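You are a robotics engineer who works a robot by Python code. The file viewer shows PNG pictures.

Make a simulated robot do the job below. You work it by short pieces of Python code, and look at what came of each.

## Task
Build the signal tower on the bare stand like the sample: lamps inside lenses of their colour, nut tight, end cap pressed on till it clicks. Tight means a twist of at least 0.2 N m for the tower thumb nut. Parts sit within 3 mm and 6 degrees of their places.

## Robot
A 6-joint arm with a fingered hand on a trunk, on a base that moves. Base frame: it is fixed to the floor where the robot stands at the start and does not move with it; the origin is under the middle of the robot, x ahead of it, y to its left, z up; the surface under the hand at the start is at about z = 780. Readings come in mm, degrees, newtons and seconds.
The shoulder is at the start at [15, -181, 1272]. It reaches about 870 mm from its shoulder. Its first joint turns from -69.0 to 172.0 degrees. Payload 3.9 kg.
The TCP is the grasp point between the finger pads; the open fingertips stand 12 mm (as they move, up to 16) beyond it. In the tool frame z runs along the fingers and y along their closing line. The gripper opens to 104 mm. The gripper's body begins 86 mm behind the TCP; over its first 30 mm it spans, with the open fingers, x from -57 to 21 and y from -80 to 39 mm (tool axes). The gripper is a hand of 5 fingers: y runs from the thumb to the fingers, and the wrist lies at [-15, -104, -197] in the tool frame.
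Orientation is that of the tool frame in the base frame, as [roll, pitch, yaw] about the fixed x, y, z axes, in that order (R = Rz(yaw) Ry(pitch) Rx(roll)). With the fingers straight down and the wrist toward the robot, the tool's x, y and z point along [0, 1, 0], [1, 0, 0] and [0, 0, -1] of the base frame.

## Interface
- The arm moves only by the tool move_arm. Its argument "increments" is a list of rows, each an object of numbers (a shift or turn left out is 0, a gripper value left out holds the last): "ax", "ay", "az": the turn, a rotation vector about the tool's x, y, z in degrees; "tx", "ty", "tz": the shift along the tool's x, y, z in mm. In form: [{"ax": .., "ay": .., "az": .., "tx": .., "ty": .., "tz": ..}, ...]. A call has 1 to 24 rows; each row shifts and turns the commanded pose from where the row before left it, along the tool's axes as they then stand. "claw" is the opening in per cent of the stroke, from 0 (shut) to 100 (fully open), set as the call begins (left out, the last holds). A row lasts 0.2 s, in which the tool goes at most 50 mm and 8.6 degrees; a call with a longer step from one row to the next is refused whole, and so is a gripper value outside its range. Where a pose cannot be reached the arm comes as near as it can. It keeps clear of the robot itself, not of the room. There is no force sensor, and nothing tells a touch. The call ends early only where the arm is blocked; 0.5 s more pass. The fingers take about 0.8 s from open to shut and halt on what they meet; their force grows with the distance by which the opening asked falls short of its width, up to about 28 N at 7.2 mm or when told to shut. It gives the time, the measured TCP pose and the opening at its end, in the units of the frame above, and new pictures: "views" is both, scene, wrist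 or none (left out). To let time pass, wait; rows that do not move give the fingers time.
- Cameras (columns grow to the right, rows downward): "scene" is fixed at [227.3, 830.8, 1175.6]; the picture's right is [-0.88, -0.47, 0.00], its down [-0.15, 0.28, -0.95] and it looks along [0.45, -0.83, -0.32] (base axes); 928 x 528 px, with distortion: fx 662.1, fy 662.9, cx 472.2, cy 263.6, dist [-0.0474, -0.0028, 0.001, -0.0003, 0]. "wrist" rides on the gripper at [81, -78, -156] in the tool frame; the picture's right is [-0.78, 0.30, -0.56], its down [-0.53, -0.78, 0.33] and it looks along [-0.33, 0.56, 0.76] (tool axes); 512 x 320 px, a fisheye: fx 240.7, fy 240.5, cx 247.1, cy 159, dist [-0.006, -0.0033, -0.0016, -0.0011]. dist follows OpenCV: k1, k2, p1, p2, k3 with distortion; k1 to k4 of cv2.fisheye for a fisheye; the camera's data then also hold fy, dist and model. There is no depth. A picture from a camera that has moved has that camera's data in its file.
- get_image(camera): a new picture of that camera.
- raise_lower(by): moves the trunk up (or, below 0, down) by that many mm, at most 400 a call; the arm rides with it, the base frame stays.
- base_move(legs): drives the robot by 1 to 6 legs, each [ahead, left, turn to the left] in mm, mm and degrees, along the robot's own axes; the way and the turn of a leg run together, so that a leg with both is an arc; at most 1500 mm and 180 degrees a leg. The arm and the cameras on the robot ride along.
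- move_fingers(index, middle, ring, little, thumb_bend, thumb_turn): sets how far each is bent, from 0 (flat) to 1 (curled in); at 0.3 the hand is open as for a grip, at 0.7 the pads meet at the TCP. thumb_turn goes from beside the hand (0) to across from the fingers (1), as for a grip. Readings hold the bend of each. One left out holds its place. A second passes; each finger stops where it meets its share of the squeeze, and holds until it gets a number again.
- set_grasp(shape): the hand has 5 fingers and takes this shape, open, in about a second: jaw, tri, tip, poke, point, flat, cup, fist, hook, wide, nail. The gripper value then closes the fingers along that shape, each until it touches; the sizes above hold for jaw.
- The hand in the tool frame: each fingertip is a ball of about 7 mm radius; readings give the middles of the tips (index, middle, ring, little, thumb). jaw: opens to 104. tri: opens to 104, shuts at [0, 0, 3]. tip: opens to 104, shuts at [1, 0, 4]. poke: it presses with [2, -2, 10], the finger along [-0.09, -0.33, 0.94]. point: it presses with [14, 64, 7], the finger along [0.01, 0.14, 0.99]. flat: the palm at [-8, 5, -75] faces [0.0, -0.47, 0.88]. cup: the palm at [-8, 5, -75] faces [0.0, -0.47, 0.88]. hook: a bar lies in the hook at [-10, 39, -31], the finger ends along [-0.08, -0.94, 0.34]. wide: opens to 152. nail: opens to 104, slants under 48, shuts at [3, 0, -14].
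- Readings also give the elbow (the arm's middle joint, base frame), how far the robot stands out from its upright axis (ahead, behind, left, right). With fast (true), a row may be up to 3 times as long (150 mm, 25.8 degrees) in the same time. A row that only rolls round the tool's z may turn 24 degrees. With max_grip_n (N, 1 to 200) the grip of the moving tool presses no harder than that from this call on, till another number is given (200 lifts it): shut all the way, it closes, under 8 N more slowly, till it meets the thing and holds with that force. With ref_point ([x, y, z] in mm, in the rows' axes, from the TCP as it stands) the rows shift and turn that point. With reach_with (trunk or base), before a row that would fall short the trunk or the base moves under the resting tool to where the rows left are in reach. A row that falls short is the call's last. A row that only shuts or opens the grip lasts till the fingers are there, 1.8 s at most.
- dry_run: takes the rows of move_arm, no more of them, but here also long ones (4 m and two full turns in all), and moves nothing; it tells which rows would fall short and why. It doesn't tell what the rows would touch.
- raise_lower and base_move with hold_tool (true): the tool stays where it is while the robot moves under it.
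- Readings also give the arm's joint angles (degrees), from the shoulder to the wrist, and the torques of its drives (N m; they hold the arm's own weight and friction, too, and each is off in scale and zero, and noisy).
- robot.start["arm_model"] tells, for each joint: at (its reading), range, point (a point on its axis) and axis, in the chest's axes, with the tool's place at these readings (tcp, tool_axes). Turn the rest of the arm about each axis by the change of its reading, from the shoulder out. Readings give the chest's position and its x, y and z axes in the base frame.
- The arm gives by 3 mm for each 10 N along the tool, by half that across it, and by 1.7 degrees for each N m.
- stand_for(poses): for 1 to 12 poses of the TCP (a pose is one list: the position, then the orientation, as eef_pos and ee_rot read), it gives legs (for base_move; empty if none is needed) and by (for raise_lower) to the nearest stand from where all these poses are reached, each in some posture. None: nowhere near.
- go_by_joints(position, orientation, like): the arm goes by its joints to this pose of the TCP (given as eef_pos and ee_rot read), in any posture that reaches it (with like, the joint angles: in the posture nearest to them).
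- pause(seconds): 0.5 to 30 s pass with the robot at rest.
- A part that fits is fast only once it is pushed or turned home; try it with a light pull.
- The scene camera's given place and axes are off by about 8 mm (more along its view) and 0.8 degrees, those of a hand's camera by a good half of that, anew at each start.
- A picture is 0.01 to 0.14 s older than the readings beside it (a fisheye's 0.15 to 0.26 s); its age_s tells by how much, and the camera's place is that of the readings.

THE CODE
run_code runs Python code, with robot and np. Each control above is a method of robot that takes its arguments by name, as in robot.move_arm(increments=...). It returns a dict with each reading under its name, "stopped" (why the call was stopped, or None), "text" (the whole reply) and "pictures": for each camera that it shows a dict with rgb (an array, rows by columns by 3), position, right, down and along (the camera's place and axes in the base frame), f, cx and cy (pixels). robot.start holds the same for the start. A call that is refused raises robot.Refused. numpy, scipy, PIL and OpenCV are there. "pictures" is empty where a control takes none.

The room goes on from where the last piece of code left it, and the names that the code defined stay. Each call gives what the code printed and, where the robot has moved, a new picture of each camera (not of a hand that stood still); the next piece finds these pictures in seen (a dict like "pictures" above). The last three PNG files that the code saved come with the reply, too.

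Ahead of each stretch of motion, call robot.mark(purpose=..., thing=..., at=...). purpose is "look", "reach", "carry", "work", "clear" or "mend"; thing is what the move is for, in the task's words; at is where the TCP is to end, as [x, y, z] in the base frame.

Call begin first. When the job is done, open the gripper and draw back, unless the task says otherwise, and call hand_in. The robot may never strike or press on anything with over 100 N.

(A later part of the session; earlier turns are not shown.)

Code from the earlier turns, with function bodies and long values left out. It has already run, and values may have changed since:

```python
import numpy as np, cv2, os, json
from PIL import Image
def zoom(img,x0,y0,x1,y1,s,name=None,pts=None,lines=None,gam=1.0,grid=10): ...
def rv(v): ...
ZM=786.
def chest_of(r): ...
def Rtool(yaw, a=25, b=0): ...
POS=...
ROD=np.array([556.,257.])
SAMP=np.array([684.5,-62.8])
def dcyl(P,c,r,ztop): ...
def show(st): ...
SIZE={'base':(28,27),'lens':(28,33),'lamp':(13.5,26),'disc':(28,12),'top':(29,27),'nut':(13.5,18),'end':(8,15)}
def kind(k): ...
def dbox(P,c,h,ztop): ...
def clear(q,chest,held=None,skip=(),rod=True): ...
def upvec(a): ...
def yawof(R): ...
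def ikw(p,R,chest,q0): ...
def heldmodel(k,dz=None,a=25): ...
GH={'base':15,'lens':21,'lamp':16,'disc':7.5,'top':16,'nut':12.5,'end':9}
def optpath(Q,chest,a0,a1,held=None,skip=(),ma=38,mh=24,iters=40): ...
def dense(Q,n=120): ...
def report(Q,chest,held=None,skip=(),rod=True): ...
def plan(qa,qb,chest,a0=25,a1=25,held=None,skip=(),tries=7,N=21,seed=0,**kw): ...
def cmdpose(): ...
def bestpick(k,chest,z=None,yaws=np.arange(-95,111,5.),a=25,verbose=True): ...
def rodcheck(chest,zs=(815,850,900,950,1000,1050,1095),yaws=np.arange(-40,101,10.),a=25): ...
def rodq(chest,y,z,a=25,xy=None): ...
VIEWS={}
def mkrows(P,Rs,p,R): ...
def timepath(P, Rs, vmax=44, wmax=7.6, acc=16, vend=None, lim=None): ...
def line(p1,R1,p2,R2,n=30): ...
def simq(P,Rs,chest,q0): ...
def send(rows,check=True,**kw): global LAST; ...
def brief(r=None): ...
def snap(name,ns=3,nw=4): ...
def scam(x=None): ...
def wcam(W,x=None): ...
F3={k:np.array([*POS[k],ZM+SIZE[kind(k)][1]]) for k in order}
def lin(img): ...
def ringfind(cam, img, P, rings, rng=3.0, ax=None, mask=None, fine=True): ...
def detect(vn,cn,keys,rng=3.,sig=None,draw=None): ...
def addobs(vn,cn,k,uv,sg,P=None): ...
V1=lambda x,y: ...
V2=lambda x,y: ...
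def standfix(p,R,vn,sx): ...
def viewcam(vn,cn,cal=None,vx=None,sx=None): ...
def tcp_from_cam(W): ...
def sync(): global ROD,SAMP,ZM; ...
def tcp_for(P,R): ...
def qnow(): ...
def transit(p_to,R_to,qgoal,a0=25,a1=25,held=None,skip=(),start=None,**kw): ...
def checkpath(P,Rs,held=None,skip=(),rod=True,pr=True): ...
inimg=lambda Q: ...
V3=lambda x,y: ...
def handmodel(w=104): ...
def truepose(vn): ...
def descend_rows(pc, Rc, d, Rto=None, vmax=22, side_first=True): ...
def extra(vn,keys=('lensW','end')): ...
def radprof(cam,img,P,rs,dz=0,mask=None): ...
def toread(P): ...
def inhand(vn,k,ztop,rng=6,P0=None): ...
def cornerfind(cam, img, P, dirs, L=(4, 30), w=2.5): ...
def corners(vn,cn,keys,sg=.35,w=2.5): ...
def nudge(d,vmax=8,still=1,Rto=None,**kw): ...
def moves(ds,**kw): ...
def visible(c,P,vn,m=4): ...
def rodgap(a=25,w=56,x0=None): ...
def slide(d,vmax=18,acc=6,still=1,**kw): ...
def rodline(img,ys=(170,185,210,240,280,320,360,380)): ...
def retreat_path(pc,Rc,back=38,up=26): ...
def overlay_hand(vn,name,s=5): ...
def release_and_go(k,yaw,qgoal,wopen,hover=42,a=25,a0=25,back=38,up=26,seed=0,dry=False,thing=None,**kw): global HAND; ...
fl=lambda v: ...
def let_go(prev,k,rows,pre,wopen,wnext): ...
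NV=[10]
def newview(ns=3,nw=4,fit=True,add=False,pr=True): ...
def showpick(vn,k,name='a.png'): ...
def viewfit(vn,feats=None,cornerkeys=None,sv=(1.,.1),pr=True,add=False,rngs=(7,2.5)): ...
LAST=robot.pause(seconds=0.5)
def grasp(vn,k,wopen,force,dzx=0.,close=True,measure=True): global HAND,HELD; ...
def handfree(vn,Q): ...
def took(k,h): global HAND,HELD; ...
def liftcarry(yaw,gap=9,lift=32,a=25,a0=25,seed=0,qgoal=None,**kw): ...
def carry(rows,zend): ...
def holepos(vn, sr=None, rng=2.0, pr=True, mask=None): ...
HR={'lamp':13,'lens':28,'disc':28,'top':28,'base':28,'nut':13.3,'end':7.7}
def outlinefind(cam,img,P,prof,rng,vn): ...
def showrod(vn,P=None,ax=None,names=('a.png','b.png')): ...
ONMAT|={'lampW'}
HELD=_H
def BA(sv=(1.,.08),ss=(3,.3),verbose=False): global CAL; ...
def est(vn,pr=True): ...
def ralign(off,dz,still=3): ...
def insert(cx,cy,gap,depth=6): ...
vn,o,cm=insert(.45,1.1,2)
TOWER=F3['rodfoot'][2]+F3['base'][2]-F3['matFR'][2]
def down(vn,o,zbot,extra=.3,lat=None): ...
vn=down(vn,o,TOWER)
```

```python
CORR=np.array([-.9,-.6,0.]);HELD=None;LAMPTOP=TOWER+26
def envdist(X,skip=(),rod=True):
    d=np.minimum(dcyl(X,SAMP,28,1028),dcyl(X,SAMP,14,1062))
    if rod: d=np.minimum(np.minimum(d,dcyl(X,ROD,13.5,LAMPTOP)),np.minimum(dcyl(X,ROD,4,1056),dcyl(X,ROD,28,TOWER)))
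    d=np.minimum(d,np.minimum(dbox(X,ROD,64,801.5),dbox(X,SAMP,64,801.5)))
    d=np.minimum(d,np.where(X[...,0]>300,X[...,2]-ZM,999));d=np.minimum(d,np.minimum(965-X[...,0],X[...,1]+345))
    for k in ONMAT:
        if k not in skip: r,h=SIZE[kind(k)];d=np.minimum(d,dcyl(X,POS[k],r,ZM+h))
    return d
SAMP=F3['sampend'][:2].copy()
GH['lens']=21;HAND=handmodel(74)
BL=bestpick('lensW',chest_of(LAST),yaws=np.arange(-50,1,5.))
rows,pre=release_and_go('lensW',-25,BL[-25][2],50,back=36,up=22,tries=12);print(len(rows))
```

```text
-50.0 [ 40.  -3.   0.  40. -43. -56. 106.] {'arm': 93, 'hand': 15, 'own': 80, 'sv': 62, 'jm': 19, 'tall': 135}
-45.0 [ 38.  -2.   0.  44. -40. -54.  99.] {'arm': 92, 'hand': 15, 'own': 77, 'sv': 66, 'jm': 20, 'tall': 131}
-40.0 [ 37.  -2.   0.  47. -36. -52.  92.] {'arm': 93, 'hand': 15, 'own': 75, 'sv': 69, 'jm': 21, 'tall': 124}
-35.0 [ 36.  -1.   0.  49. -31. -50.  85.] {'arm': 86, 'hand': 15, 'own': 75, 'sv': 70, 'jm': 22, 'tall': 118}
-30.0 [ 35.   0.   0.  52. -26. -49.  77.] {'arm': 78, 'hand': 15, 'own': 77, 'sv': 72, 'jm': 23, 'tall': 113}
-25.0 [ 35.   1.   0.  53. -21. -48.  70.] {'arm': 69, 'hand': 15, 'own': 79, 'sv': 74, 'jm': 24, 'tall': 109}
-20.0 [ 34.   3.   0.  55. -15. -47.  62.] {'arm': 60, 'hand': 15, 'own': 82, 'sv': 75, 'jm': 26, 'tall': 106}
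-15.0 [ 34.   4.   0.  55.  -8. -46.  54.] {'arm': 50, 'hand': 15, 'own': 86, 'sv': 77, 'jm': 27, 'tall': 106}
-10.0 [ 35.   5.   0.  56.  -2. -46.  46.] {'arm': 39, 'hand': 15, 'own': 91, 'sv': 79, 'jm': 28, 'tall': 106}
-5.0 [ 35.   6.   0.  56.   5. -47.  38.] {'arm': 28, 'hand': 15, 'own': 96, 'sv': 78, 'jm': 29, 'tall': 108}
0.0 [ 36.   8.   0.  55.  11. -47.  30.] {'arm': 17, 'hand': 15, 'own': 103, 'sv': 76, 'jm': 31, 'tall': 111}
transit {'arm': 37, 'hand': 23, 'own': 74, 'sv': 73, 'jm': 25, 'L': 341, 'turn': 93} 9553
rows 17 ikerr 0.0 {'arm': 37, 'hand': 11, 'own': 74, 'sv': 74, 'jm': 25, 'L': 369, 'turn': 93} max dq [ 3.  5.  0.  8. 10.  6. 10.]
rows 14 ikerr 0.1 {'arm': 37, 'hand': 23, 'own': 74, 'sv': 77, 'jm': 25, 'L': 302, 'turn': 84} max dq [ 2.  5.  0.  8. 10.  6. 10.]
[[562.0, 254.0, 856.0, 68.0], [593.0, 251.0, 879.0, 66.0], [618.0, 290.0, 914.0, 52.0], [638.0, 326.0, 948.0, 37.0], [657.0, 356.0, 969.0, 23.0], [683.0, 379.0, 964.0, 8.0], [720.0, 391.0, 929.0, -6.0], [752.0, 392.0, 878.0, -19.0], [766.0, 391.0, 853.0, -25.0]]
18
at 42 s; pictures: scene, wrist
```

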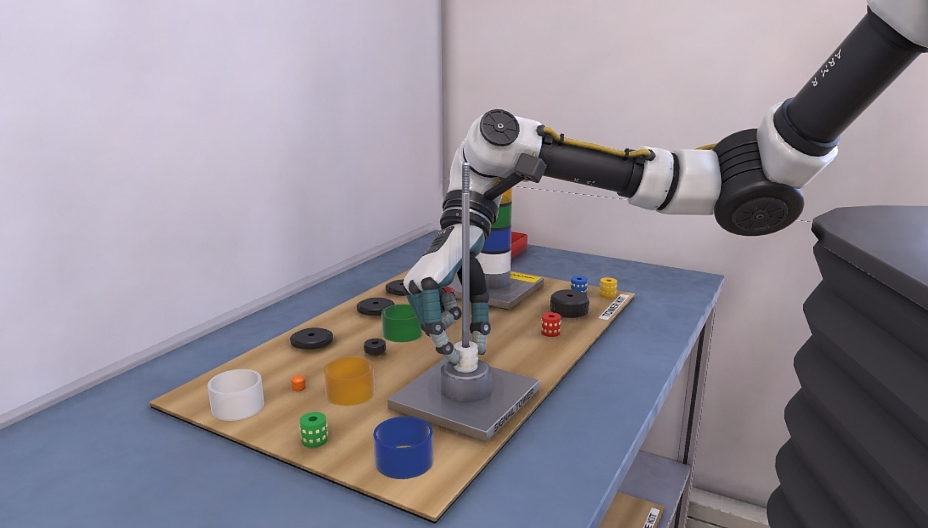

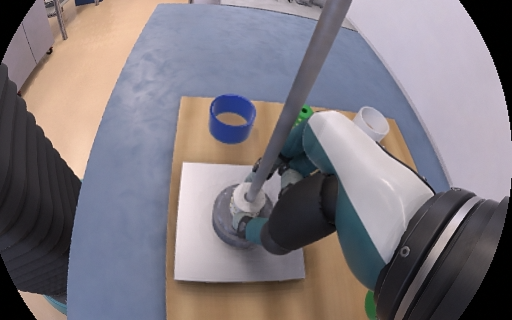

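```python
rows,pre=release_and_go('lensW',-20,BL[-20][2],74,back=36,up=22,tries=12,mh=28,ma=40);rows+=[{},{}];print(len(rows))
let_go('lampW','lensW',rows,pre,74,74);brief();print(pre)
vn=newview();showpick(vn,'lensW');print(truepose(vn)[0],rodline(VIEWS[vn]['S']['fl'],(170,185,210,240,320)))
```

```text
transit {'arm': 39, 'hand': 27, 'own': 78, 'sv': 73, 'jm': 26, 'L': 350, 'turn': 88} 9197
rows 16 ikerr 0.1 {'arm': 39, 'hand': 20, 'own': 78, 'sv': 74, 'jm': 26, 'L': 378, 'turn': 88} max dq [ 3.  5.  0.  9. 10.  7. 10.]
rows 13 ikerr 0.1 {'arm': 39, 'hand': 27, 'own': 78, 'sv': 77, 'jm': 26, 'L': 305, 'turn': 79} max dq [ 1.  5.  0.  9. 10.  7. 10.]
[[563.0, 254.0, 857.0, 68.0], [595.0, 252.0, 880.0, 65.0], [626.0, 292.0, 919.0, 51.0], [644.0, 333.0, 954.0, 36.0], [659.0, 367.0, 973.0, 22.0], [690.0, 390.0, 958.0, 7.0], [733.0, 396.0, 909.0, -8.0], [761.0, 392.0, 863.0, -18.0]]
19
t 47.9 p [764.4 388.9 852.8] yaw -19.8 up [ 0.42 -0.01 -0.91] w 72.5 tips [0.2, 45.0, 3.8] [-0.5, -45.0, 3.6] q [33.0, 2.9, 0.0, 64.7, -12.1, -55.4, 59.1] tq [16.47, 2.16, -0.95, 7.4, -0.98, 0.6, 0.05]
[765.91 390.68 853.48]
v19 VX [-0.58 -0.17  0.65 -0.08  0.01 -0.01] disc4(-0.3,-0.0) disc3(-0.1,-0.1) matBR(0.4,0.3) matBL(0.1,-0.1)
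[765.07 389.68 852.86] [np.float64(-0.25), np.float64(-0.05), np.float64(-0.9), np.float64(-0.3), np.float64(-0.35)]
at 48 s; pictures: scene, wrist, a.png
```

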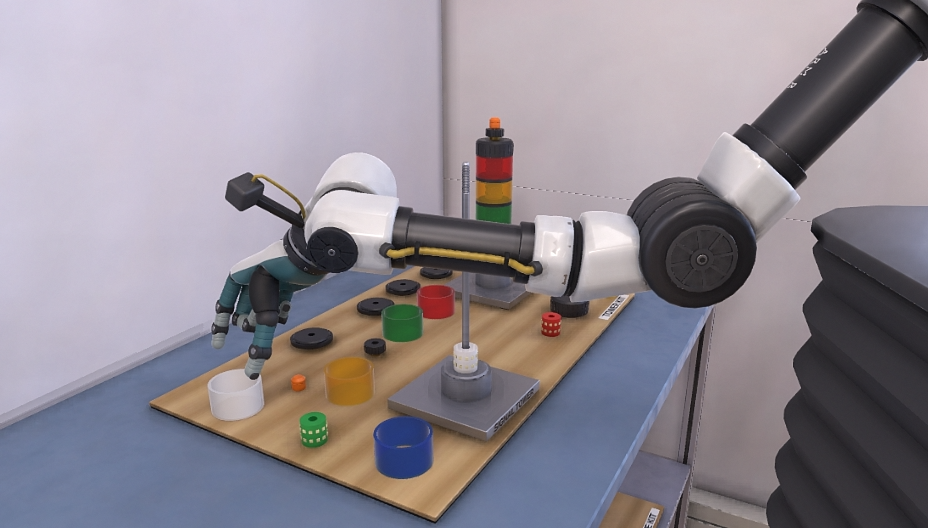

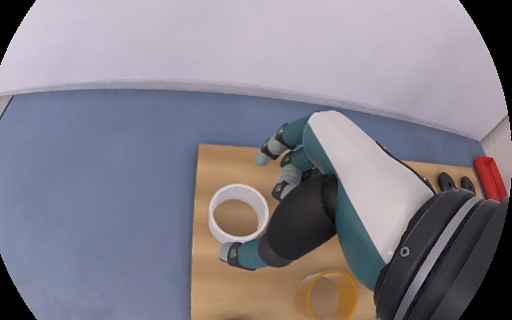

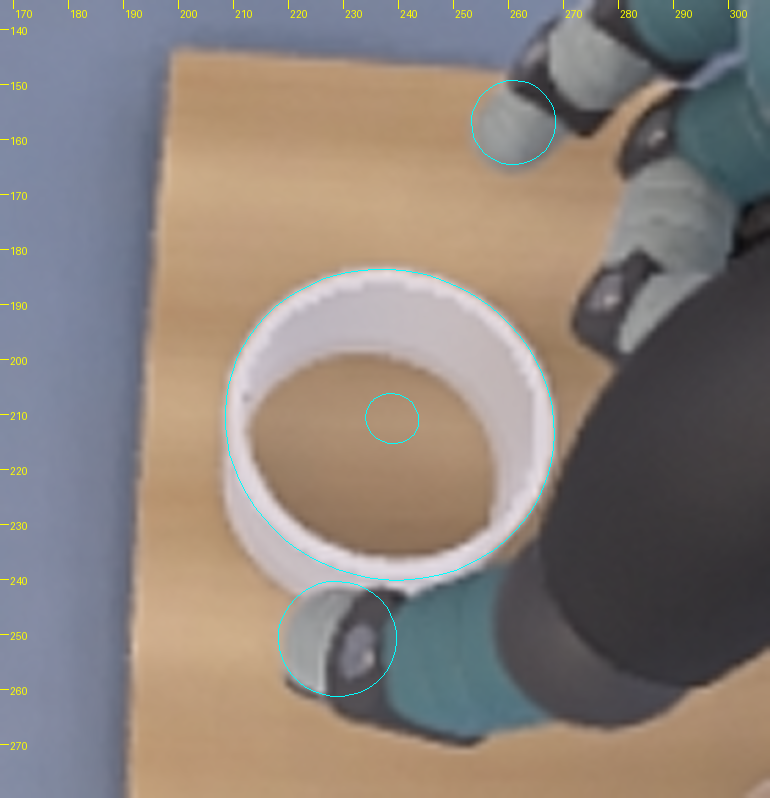

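```python
GH['lens']=22
want=grasp(vn,'lensW',74,10);vn=took('lensW',33);print(want,truepose(vn)[0])
zoom(VIEWS[vn]['S']['fl'],190,330,290,430,8,'b.png',gam=.8)
```

```text
seen-fit [ 0.4  -0.06  0.  ]
down [  1.91   1.26 -40.37]
rows 4 ikerr 0.1 {'arm': 59, 'hand': 15, 'own': 81, 'sv': 76, 'jm': 26, 'L': 34, 'turn': 0} max dq [0. 0. 0. 3. 1. 3. 1.]
t 51.2 p [768.  392.  813.2] yaw -19.8 up [ 0.42 -0.01 -0.91] w 49.3 tips [-0.7, 32.3, 4.4] [0.4, -33.6, 3.5] q [34.2, 2.7, 0.0, 54.9, -13.9, -47.1, 61.6] tq [16.83, 1.69, -1.02, 7.5, -1.03, 0.64, -0.01]
v20 VX [-0.64  1.36  0.85 -0.03  0.01  0.05] disc2(-0.1,0.1) disc4(-0.0,0.0) disc3(-0.1,-0.2) matBR(0.4,0.2) matBL(0.4,-0.1)
held {'k': 'lensW', 'top': array([ 1.91, -0.27, -6.51]), 'h': 33, 'uv': array([251.65, 195.98]), 'vn': 'v20'} moved by [ 2.23 -1.9   0.  ] pinch over mat 23.260818455468666
[766.98 390.94 812.48] [768.87 392.18 813.74]
at 51 s; pictures: scene, wrist, a.png, b.png
```

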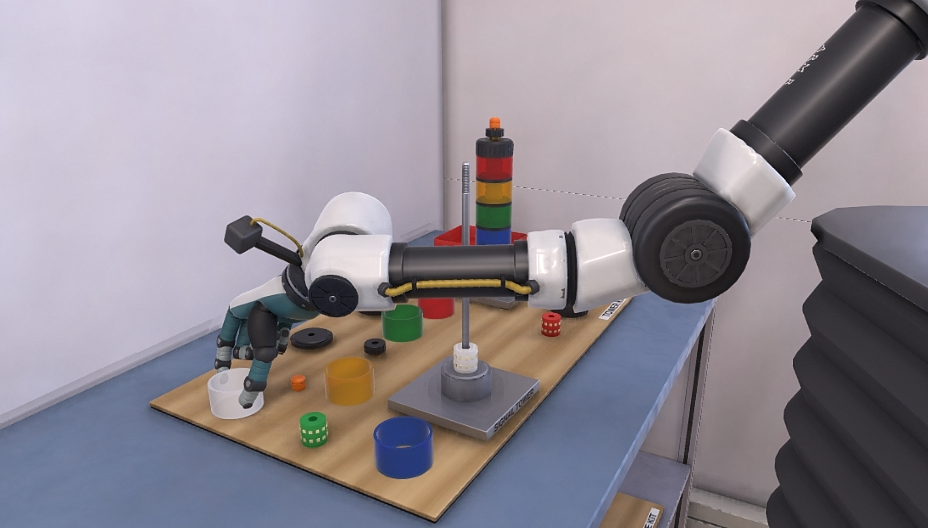

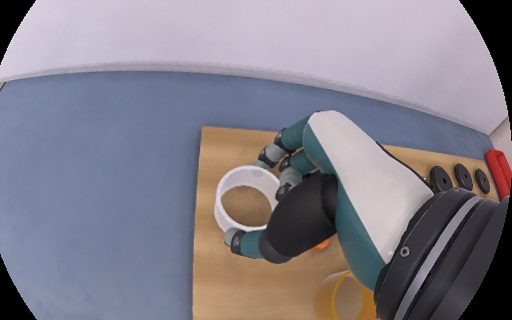

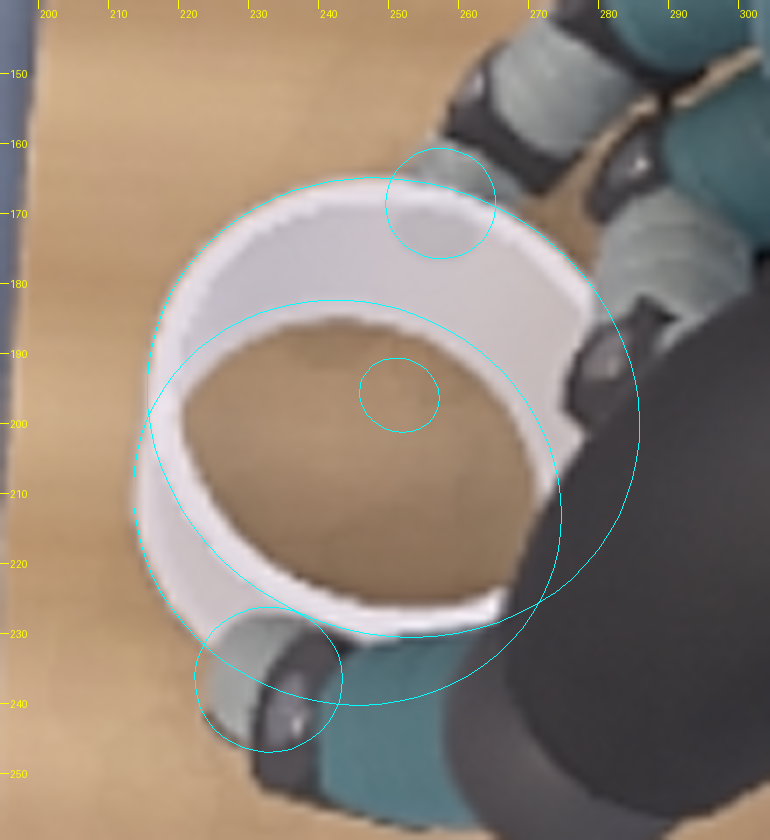

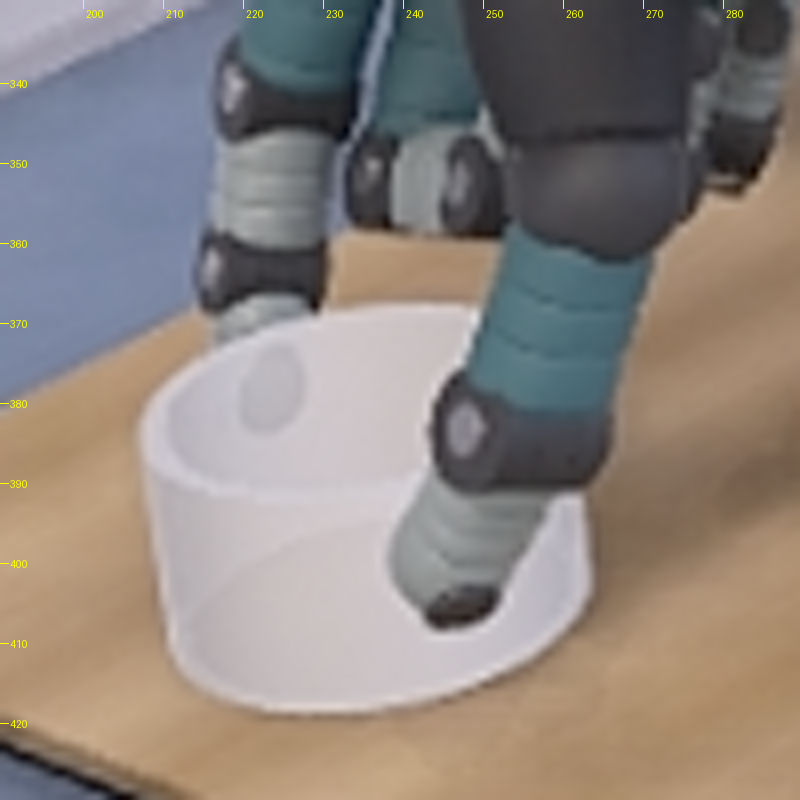

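```python
def lenscarry(yaw,zbot,a=25,**kw):
    rows,p_to=liftcarry(yaw,a=a,**kw);rows=rows[:-3];Rr=Rtool(yaw,a)
    p_end=np.array([*F3['rodtop'][:2],zbot+HELD['h']])-Rr@HELD['top']+CORRLOW
    P,Rs=timepath(*line(p_to,Rr,p_end,Rr),vmax=30,acc=7);chest=chest_of(LAST);Q,e=simq(P,Rs,chest,rodq(chest,yaw,p_to[2],a));print('down',len(P),e,report(Q,chest,rod=False),'rod gap',rodgap(a,52))
    return rows,mkrows(P,Rs,p_to,Rr)+[{}]*3,p_end
CORRLOW=np.array([0.,-1.,0.])
r1,r2,p_end=lenscarry(68,TOWER+5,mh=28,ma=40,tries=10)
carry(r1,TOWER+22);send(r2);brief();print(p_end)
vn=newview(4,4);Q=est(vn);print(Q-[*F3['rodtop'][:2],TOWER+33]);showrod(vn,Q)
```

```text
transit {'arm': 39, 'hand': 6, 'own': 77, 'sv': 45, 'jm': 21, 'L': 398, 'turn': 88} 10473
rows 16 ikerr 0.1 {'arm': 39, 'hand': 6, 'own': 78, 'sv': 45, 'jm': 21, 'L': 419, 'turn': 88} max dq [ 2.  7.  0. 10. 12.  8.  8.]
rows 11 ikerr 0.0 {'arm': 39, 'hand': 19, 'own': 78, 'sv': 48, 'jm': 21, 'L': 309, 'turn': 72} max dq [ 2.  7.  0.  9. 12.  8.  7.]
[[767.0, 392.0, 824.0, -20.0], [756.0, 394.0, 868.0, -16.0], [716.0, 393.0, 938.0, -2.0], [680.0, 376.0, 994.0, 13.0], [649.0, 350.0, 1041.0, 27.0], [615.0, 321.0, 1082.0, 42.0], [579.0, 288.0, 1106.0, 56.0], [557.0, 263.0, 1096.0, 66.0]]
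down 11 0.1769915021301512 {'arm': 50, 'hand': 49, 'own': 169, 'sv': 45, 'jm': 28, 'L': 221, 'turn': 0} rod gap [10.2 14.  16.3 19.5]
t 55.6 p [ 554.4  257.4 1088.3] yaw 67.7 up [ 0.42  0.   -0.91] w 48.9 tips [-0.7, 32.3, 4.4] [0.4, -33.6, 3.5] q [24.1, 60.8, 0.0, 113.0, 101.1, -88.6, 0.9] tq [10.51, 10.94, -1.07, 3.17, -0.22, 0.51, 0.11]
t 58.4 p [552.8 256.7 860.9] yaw 67.7 up [ 0.42  0.   -0.91] w 48.9 tips [-0.7, 32.3, 4.4] [0.4, -33.6, 3.5] q [8.5, 40.3, 0.0, 97.6, 79.7, -82.4, -24.1] tq [9.44, 10.7, -1.02, 5.63, 0.05, 0.31, 0.1]
[553.55 257.02 860.89]
v21 VX [-0.63 -0.11  0.64  0.02  0.03  0.02] lensB(0.0,0.1) stc3(0.1,0.0) stc4(-0.0,-0.2) matFL(-0.0,0.1) matBL(0.1,-0.1)
v21 hole-rod [   0.46   -1.51 -190.24] gap -223.2 res [array([-0.11, -0.04]), array([-0.15,  0.07])] wrist only [   0.1    -2.34 -188.16] uv [465.78 336.74] [252.35 197.38] tool [ 0.23 -0.31 -5.01]
[ 0.22 -1.95  3.08]
at 58 s; pictures: scene, wrist, a.png
```

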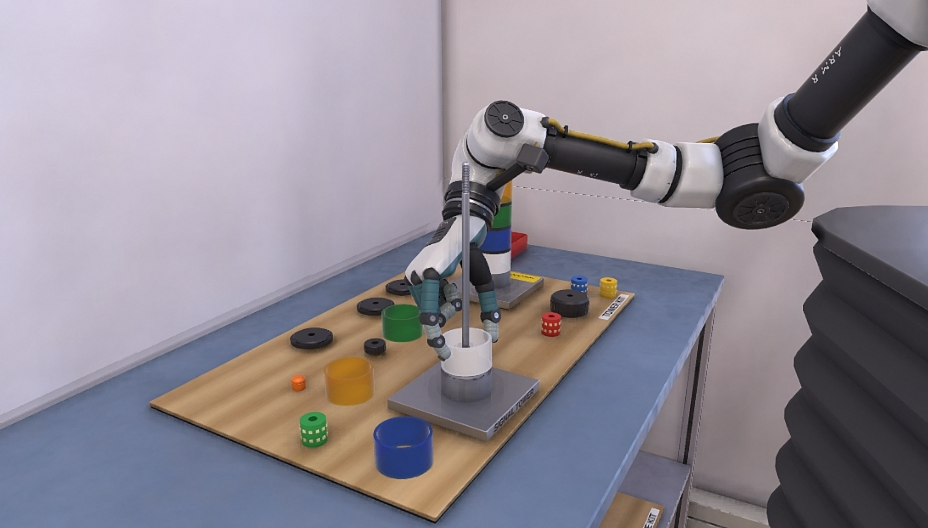

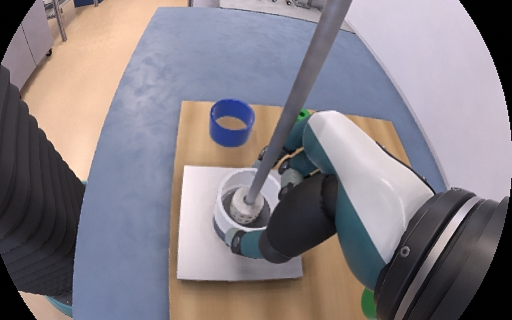

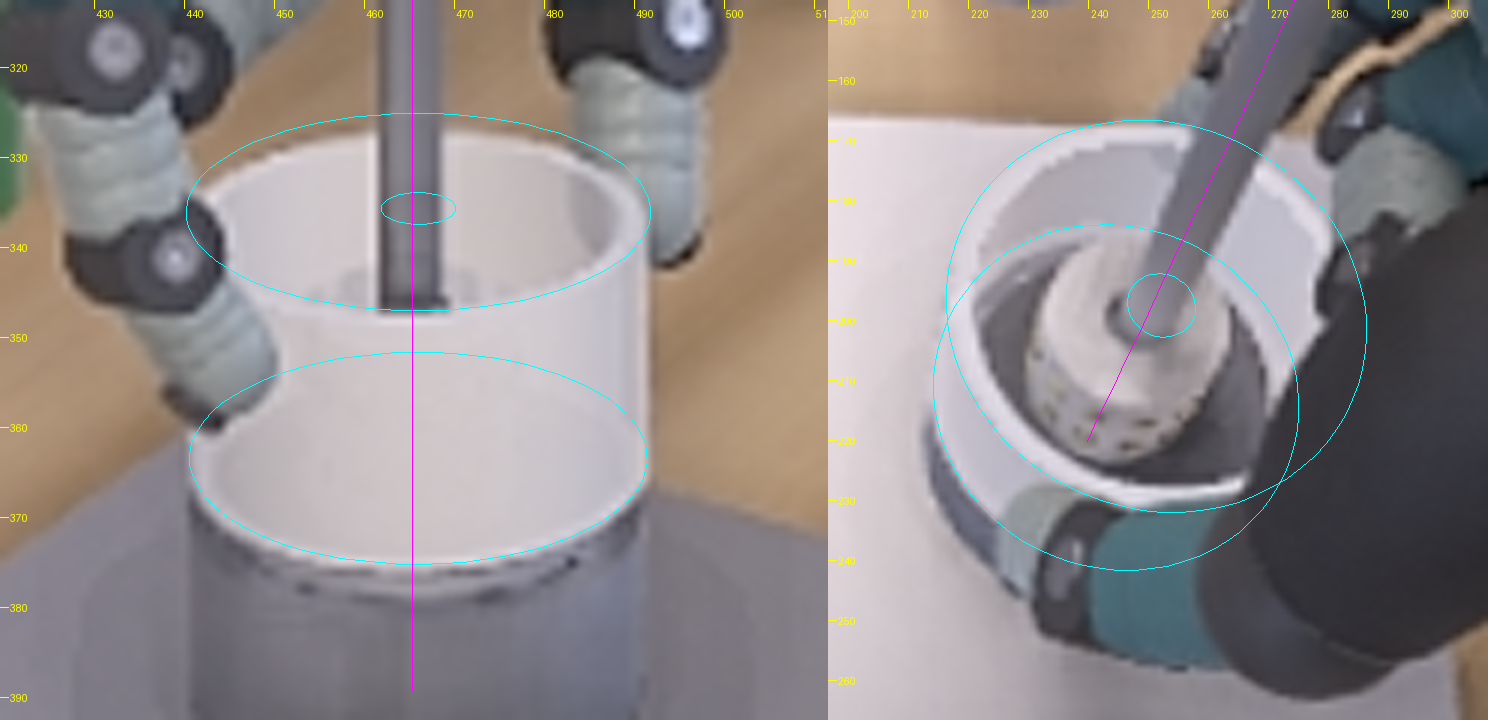

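```python
from scipy.optimize import minimize
def axm(t): return rv([t[0],t[1],0])
def occl(cam,X,vn,m=1.0,rod=True):
    p,R=truepose(vn);S_=p+HAND[:,:3]@R.T;rr=HAND[:,3];k=np.linalg.norm(S_-cam.pos,axis=1)>65;S_=S_[k];rr=rr[k]
    if rod: zs=np.arange(805,1056,3.);S_=np.vstack([S_,np.c_[np.tile(F3['rodtop'][:2],(len(zs),1)),zs]]);rr=np.r_[rr,np.full(len(zs),4.5)]
    S_=S_-cam.pos;d=X-cam.pos;L=np.linalg.norm(d,axis=1);d/=L[:,None];t=np.minimum(d@S_.T,L[:,None]+2)
    dist=np.linalg.norm(S_[None]-t[...,None]*d[:,None],axis=2)-rr;return (dist<m).any(1)
def partedges(k,cam,P,ax):
    # visible circle arcs and side lines of a part, as local points and tangents
    v=ax.T@(cam.pos-P);az=np.arctan2(v[1],v[0]);X=[];T=[]
    def arc(r,z,a0=-180,a1=180,n=None):
        t=az+np.radians(np.linspace(a0,a1,n or max(8,int((a1-a0)/360*r*5))));X.append(np.c_[r*np.cos(t),r*np.sin(t),np.full(len(t),z)]);T.append(np.c_[-np.sin(t),np.cos(t),0*t])
    def side(r,z0,z1):
        for s_ in(1,-1):
            t=az+s_*np.arccos(min(1,r/np.hypot(v[0],v[1])));z=np.linspace(z0,z1,int(abs(z1-z0)*.8)+2);X.append(np.c_[np.full(len(z),r*np.cos(t)),np.full(len(z),r*np.sin(t)),z]);T.append(np.tile([0,0,1.],(len(z),1)))
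    steep=v[2]>np.hypot(v[0],v[1])
    if k=='lens':
        arc(28,0);arc(RI,0);arc(28,-33,-70,70);side(28,-2,-31)
        if steep: arc(RI,-33,125,235)
    elif k=='lamp': arc(12.9,0);arc(4.5,0);arc(12.9,-26,-75,75);side(12.9,-1,-25)
    elif k=='disc':
        arc(4.5,0,n=30)
        if steep: arc(28,-DS,80,280);arc(28,-DS-4.2,-70,70)
        else: arc(23,0,130,230);arc(28,-DS-4.2,-90,-45);arc(28,-DS-4.2,45,90);arc(28,-DS-4.2,-45,45);side(28,-DS-.5,-DS-3.7)
    elif k=='top':
        arc(4.5,0,n=30);arc(26,-.8,110,250);arc(28.2,-22,-70,70);side(28.2,-5,-21)
    elif k=='nut': arc(4.2,0,n=30);arc(13.2,0,90,270);arc(13.2,-11,-80,80);side(13.2,-1,-10)
    return np.vstack(X),np.vstack(T)
RI=25.;DS=3.7
def posefit(vn,P0=None,t0=(0,0),k=None,cams='SW',pr=True,name='a.png',tprior=4.):
    k=k or kind(HELD['k']);p,R=truepose(vn);P0=p+R@HELD['top'] if P0 is None else P0;x=np.r_[P0,t0].astype(float);cs_={cn:viewcam(vn,cn) for cn in cams}
    for w in (3.,1.8,1.1):
        D=[]
        for cn,c in cs_.items():
            ax=axm(x[3:]);X,T=partedges(k,c,x[:3],ax);ok=~occl(c,x[:3]+X@ax.T,vn);X,T=X[ok],T[ok]
            uv=c.proj(x[:3]+X@ax.T);tg=c.proj(x[:3]+(X+T*.1)@ax.T)-uv;n=np.stack([tg[:,1],-tg[:,0]],1);n/=np.linalg.norm(n,axis=1)[:,None]
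            D.append((c,X,n,VIEWS[vn][cn]['fl']))
        def sc(x):
            ax=axm(x[3:]);s=0
            for c,X,n,img in D:
                uv=c.proj(x[:3]+X@ax.T);f=lambda xy:cv2.remap(img,xy[None,:,0].astype(np.float32),xy[None,:,1].astype(np.float32),cv2.INTER_CUBIC)[0]
                s+=(np.linalg.norm(f(uv+n*w*.5)-f(uv-n*w*.5),axis=1)**.6).mean()
            return -s+.02*((x[3:]/tprior)**2).sum()
        x=minimize(sc,x,method='Nelder-Mead',options=dict(initial_simplex=x+np.vstack([np.zeros(5),np.diag([.8,.8,.8,1.5,1.5])*w/1.8]),xatol=.02,fatol=1e-4,maxfev=900)).x
    ax=axm(x[3:]);h=HELD['h'] if HELD else SIZE[k][1];bot=x[:3]-ax[:,2]*h
    if pr:print(vn,'top-rod',x[:2]-F3['rodtop'][:2],'z %.1f'%x[2],'bottom-rod',bot[:2]-F3['rodtop'][:2],'z %.1f'%bot[2],'tilt',x[3:],'tool',R.T@(x[:3]-p),'score %.2f'%-sc(x))
    if name:
        ims=[]
        for (c,X,n,img),cn in zip(D,cams):
            u=c.proj(x[:3]);w=HR[k]+16;pts=c.proj(x[:3]+X@ax.T);L=[np.array([q,q+[.12,.12]]) for q in pts]
            ims.append(zoom(img,u[0]-w,u[1]-22,u[0]+w,u[1]+58,9,lines=L,gam=.8) if cn=='S' else zoom(img,u[0]-w*1.2,u[1]-50,u[0]+w*1.2,u[1]+70,6,lines=L,gam=.8))
        im=Image.new('RGB',(sum(i.width for i in ims),max(i.height for i in ims)));o=0
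        for i in ims:im.paste(i,(o,0));o+=i.width
        im.save(name)
    return x,bot
x,bot=posefit(vn)
x20,_=posefit('v20',name='b.png')
```

```text
v21 top-rod [ 0.79 -1.76] z 864.5 bottom-rod [-0.17 -1.74] z 831.5 tilt [0.04 1.67] tool [-0.2  -0.42 -5.04] score 21.96
v20 top-rod [213.84 133.89] z 821.1 bottom-rod [213.68 133.81] z 788.1 tilt [-0.14  0.29] tool [ 2.12 -0.33 -7.1 ] score 22.94
at 58 s; pictures: a.png, b.png
```

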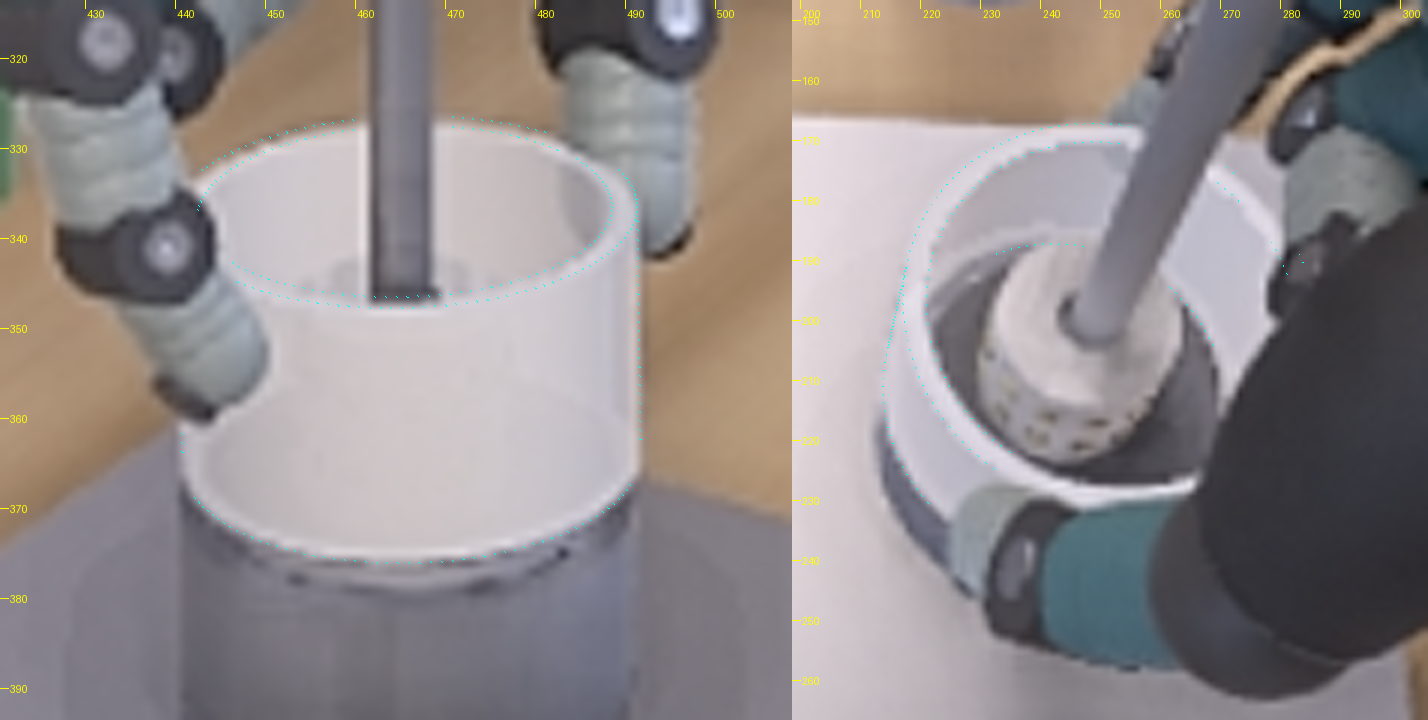

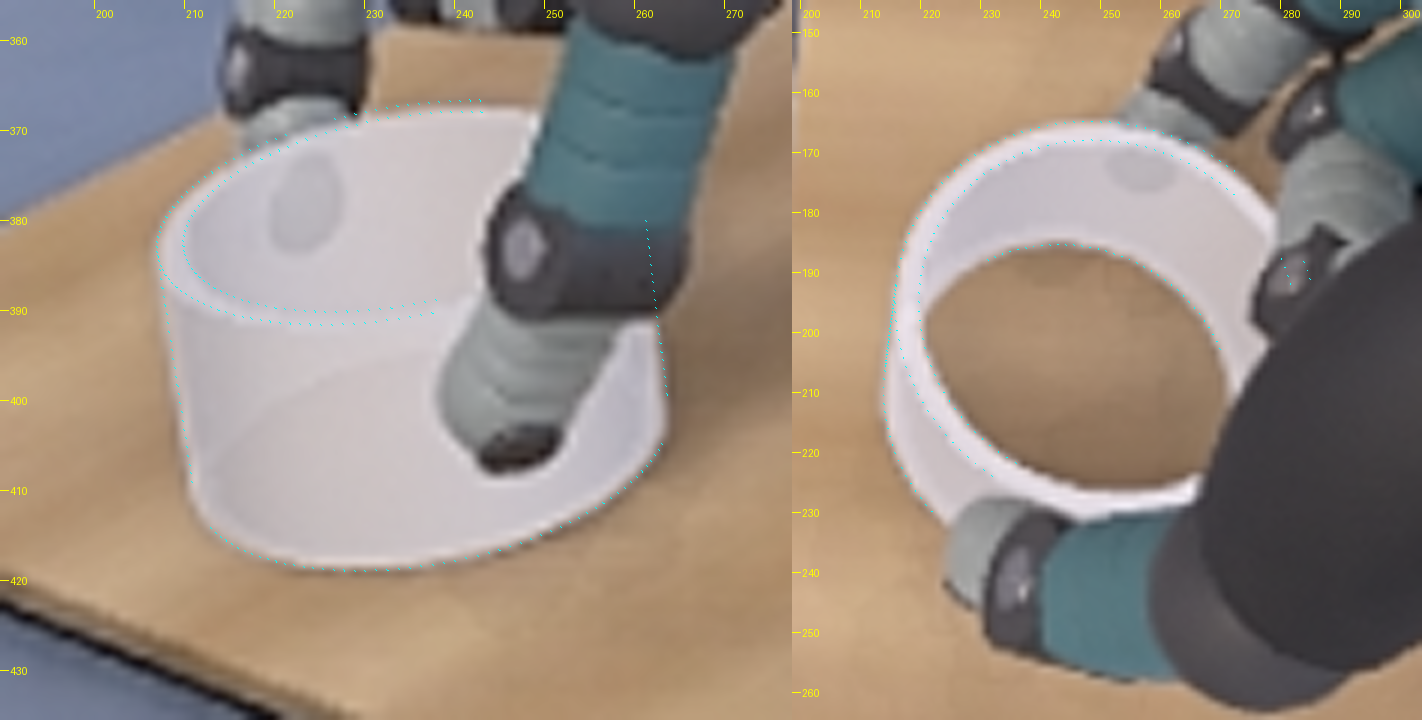

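```python
SHO=F3['rodfoot'][2]+24.6
def seat(bot,zsh,extra=.8):
    o=bot[:2]-F3['rodtop'][:2];dz=zsh-bot[2]-extra
    cm=moves([[-o[0]*.7,-o[1]*.7,dz*.06],[-o[0]*.3,-o[1]*.3,dz*.19],[0,0,dz*.27],[0,0,dz*.27],[0,0,dz*.21],[0,0,0],[0,0,0]]);brief();vn=newview(4,4);return vn,cm
HELD['top']=truepose(vn)[1].T@(x[:3]-truepose(vn)[0])
vn,cm=seat(bot,SHO);x,bot=posefit(vn,t0=x[3:]);print(SHO,cm-truepose(vn)[0])
```

```text
t 59.9 p [553.9 258.8 854.8] yaw 67.9 up [ 0.42  0.   -0.91] w 48.6 tips [-0.7, 32.3, 4.4] [0.4, -33.6, 3.5] q [9.0, 39.1, 0.0, 96.7, 78.7, -82.8, -24.7] tq [10.09, 8.81, -1.04, 5.47, 0.03, 0.36, 0.01]
v22 VX [-1.2  -0.55 -0.33 -0.03  0.05  0.  ] lensB(-0.1,-0.1) stc1(0.1,0.1) stc3(0.1,0.1) stc4(0.1,-0.1) matFL(0.1,0.0) matBL(0.0,0.0)
v22 top-rod [1.37 0.75] z 859.9 bottom-rod [0.79 0.88] z 827.0 tilt [0.23 1.01] tool [ 0.   -0.55 -5.12] score 22.61
826.3679983795619 [ 0.44 -0.89 -0.14]
at 60 s; pictures: scene, wrist, a.png
```

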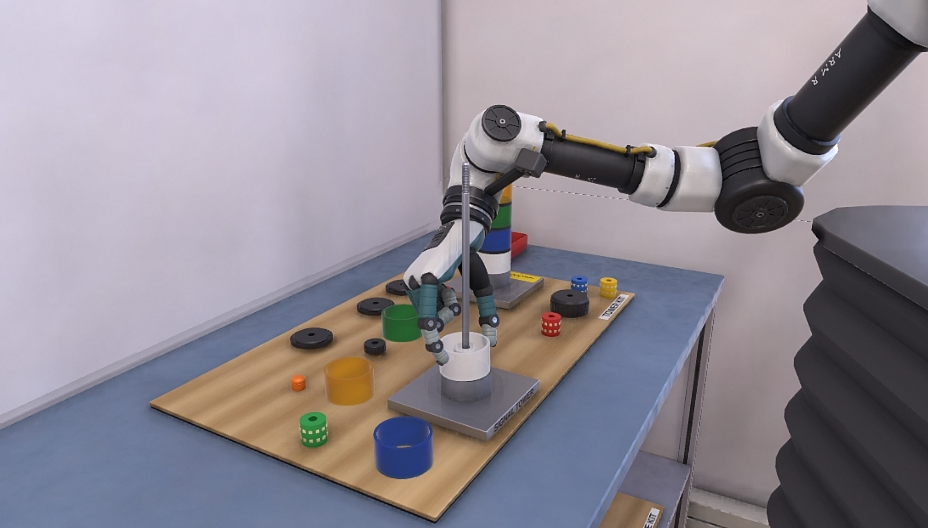

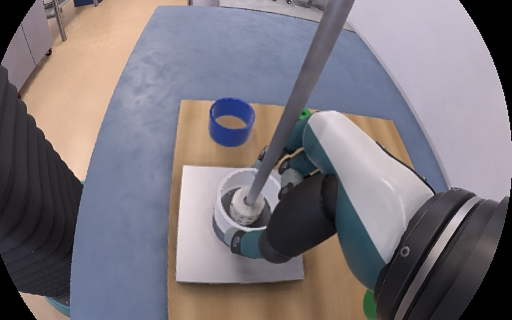

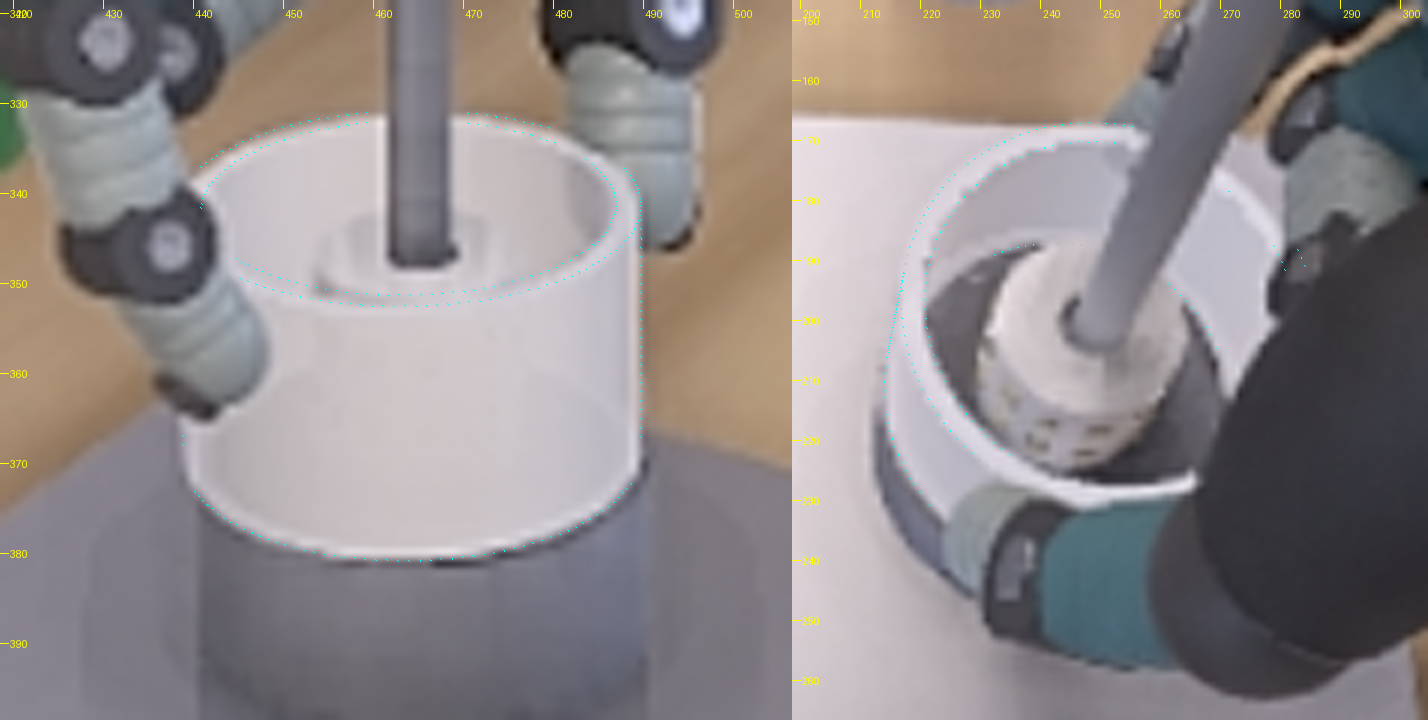

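```python
cm=moves([[-1.2,-.9,-.3],[0,0,-.7],[0,0,0],[0,0,0]]);brief();vn=newview(4,4);x,bot=posefit(vn,t0=x[3:]);print(SHO,cm-truepose(vn)[0])
zoom(VIEWS[vn]['S']['fl'],425,320,505,410,11,'b.png',gam=.9)
```

```text
t 60.9 p [552.4 258.1 855.6] yaw 68.0 up [ 0.42  0.   -0.91] w 48.6 tips [-0.7, 32.3, 4.4] [0.4, -33.6, 3.5] q [8.7, 39.2, 0.0, 96.8, 78.8, -82.5, -24.8] tq [9.79, 9.31, -0.64, 5.27, -0.13, 0.27, -0.09]
v23 VX [-1.53 -0.89  0.91  0.02 -0.   -0.02] lensB(-0.1,0.1) stc1(0.2,0.1) stc3(0.2,-0.2) stc4(0.2,-0.2) matFL(0.0,0.1) matBL(-0.5,0.2)
v23 top-rod [0.63 0.2 ] z 858.8 bottom-rod [0.41 0.24] z 825.8 tilt [0.07 0.37] tool [-0.08 -0.57 -5.14] score 22.51
826.3679983795619 [ 0.14 -1.23 -0.05]
at 61 s; pictures: scene, wrist, a.png, b.png
```

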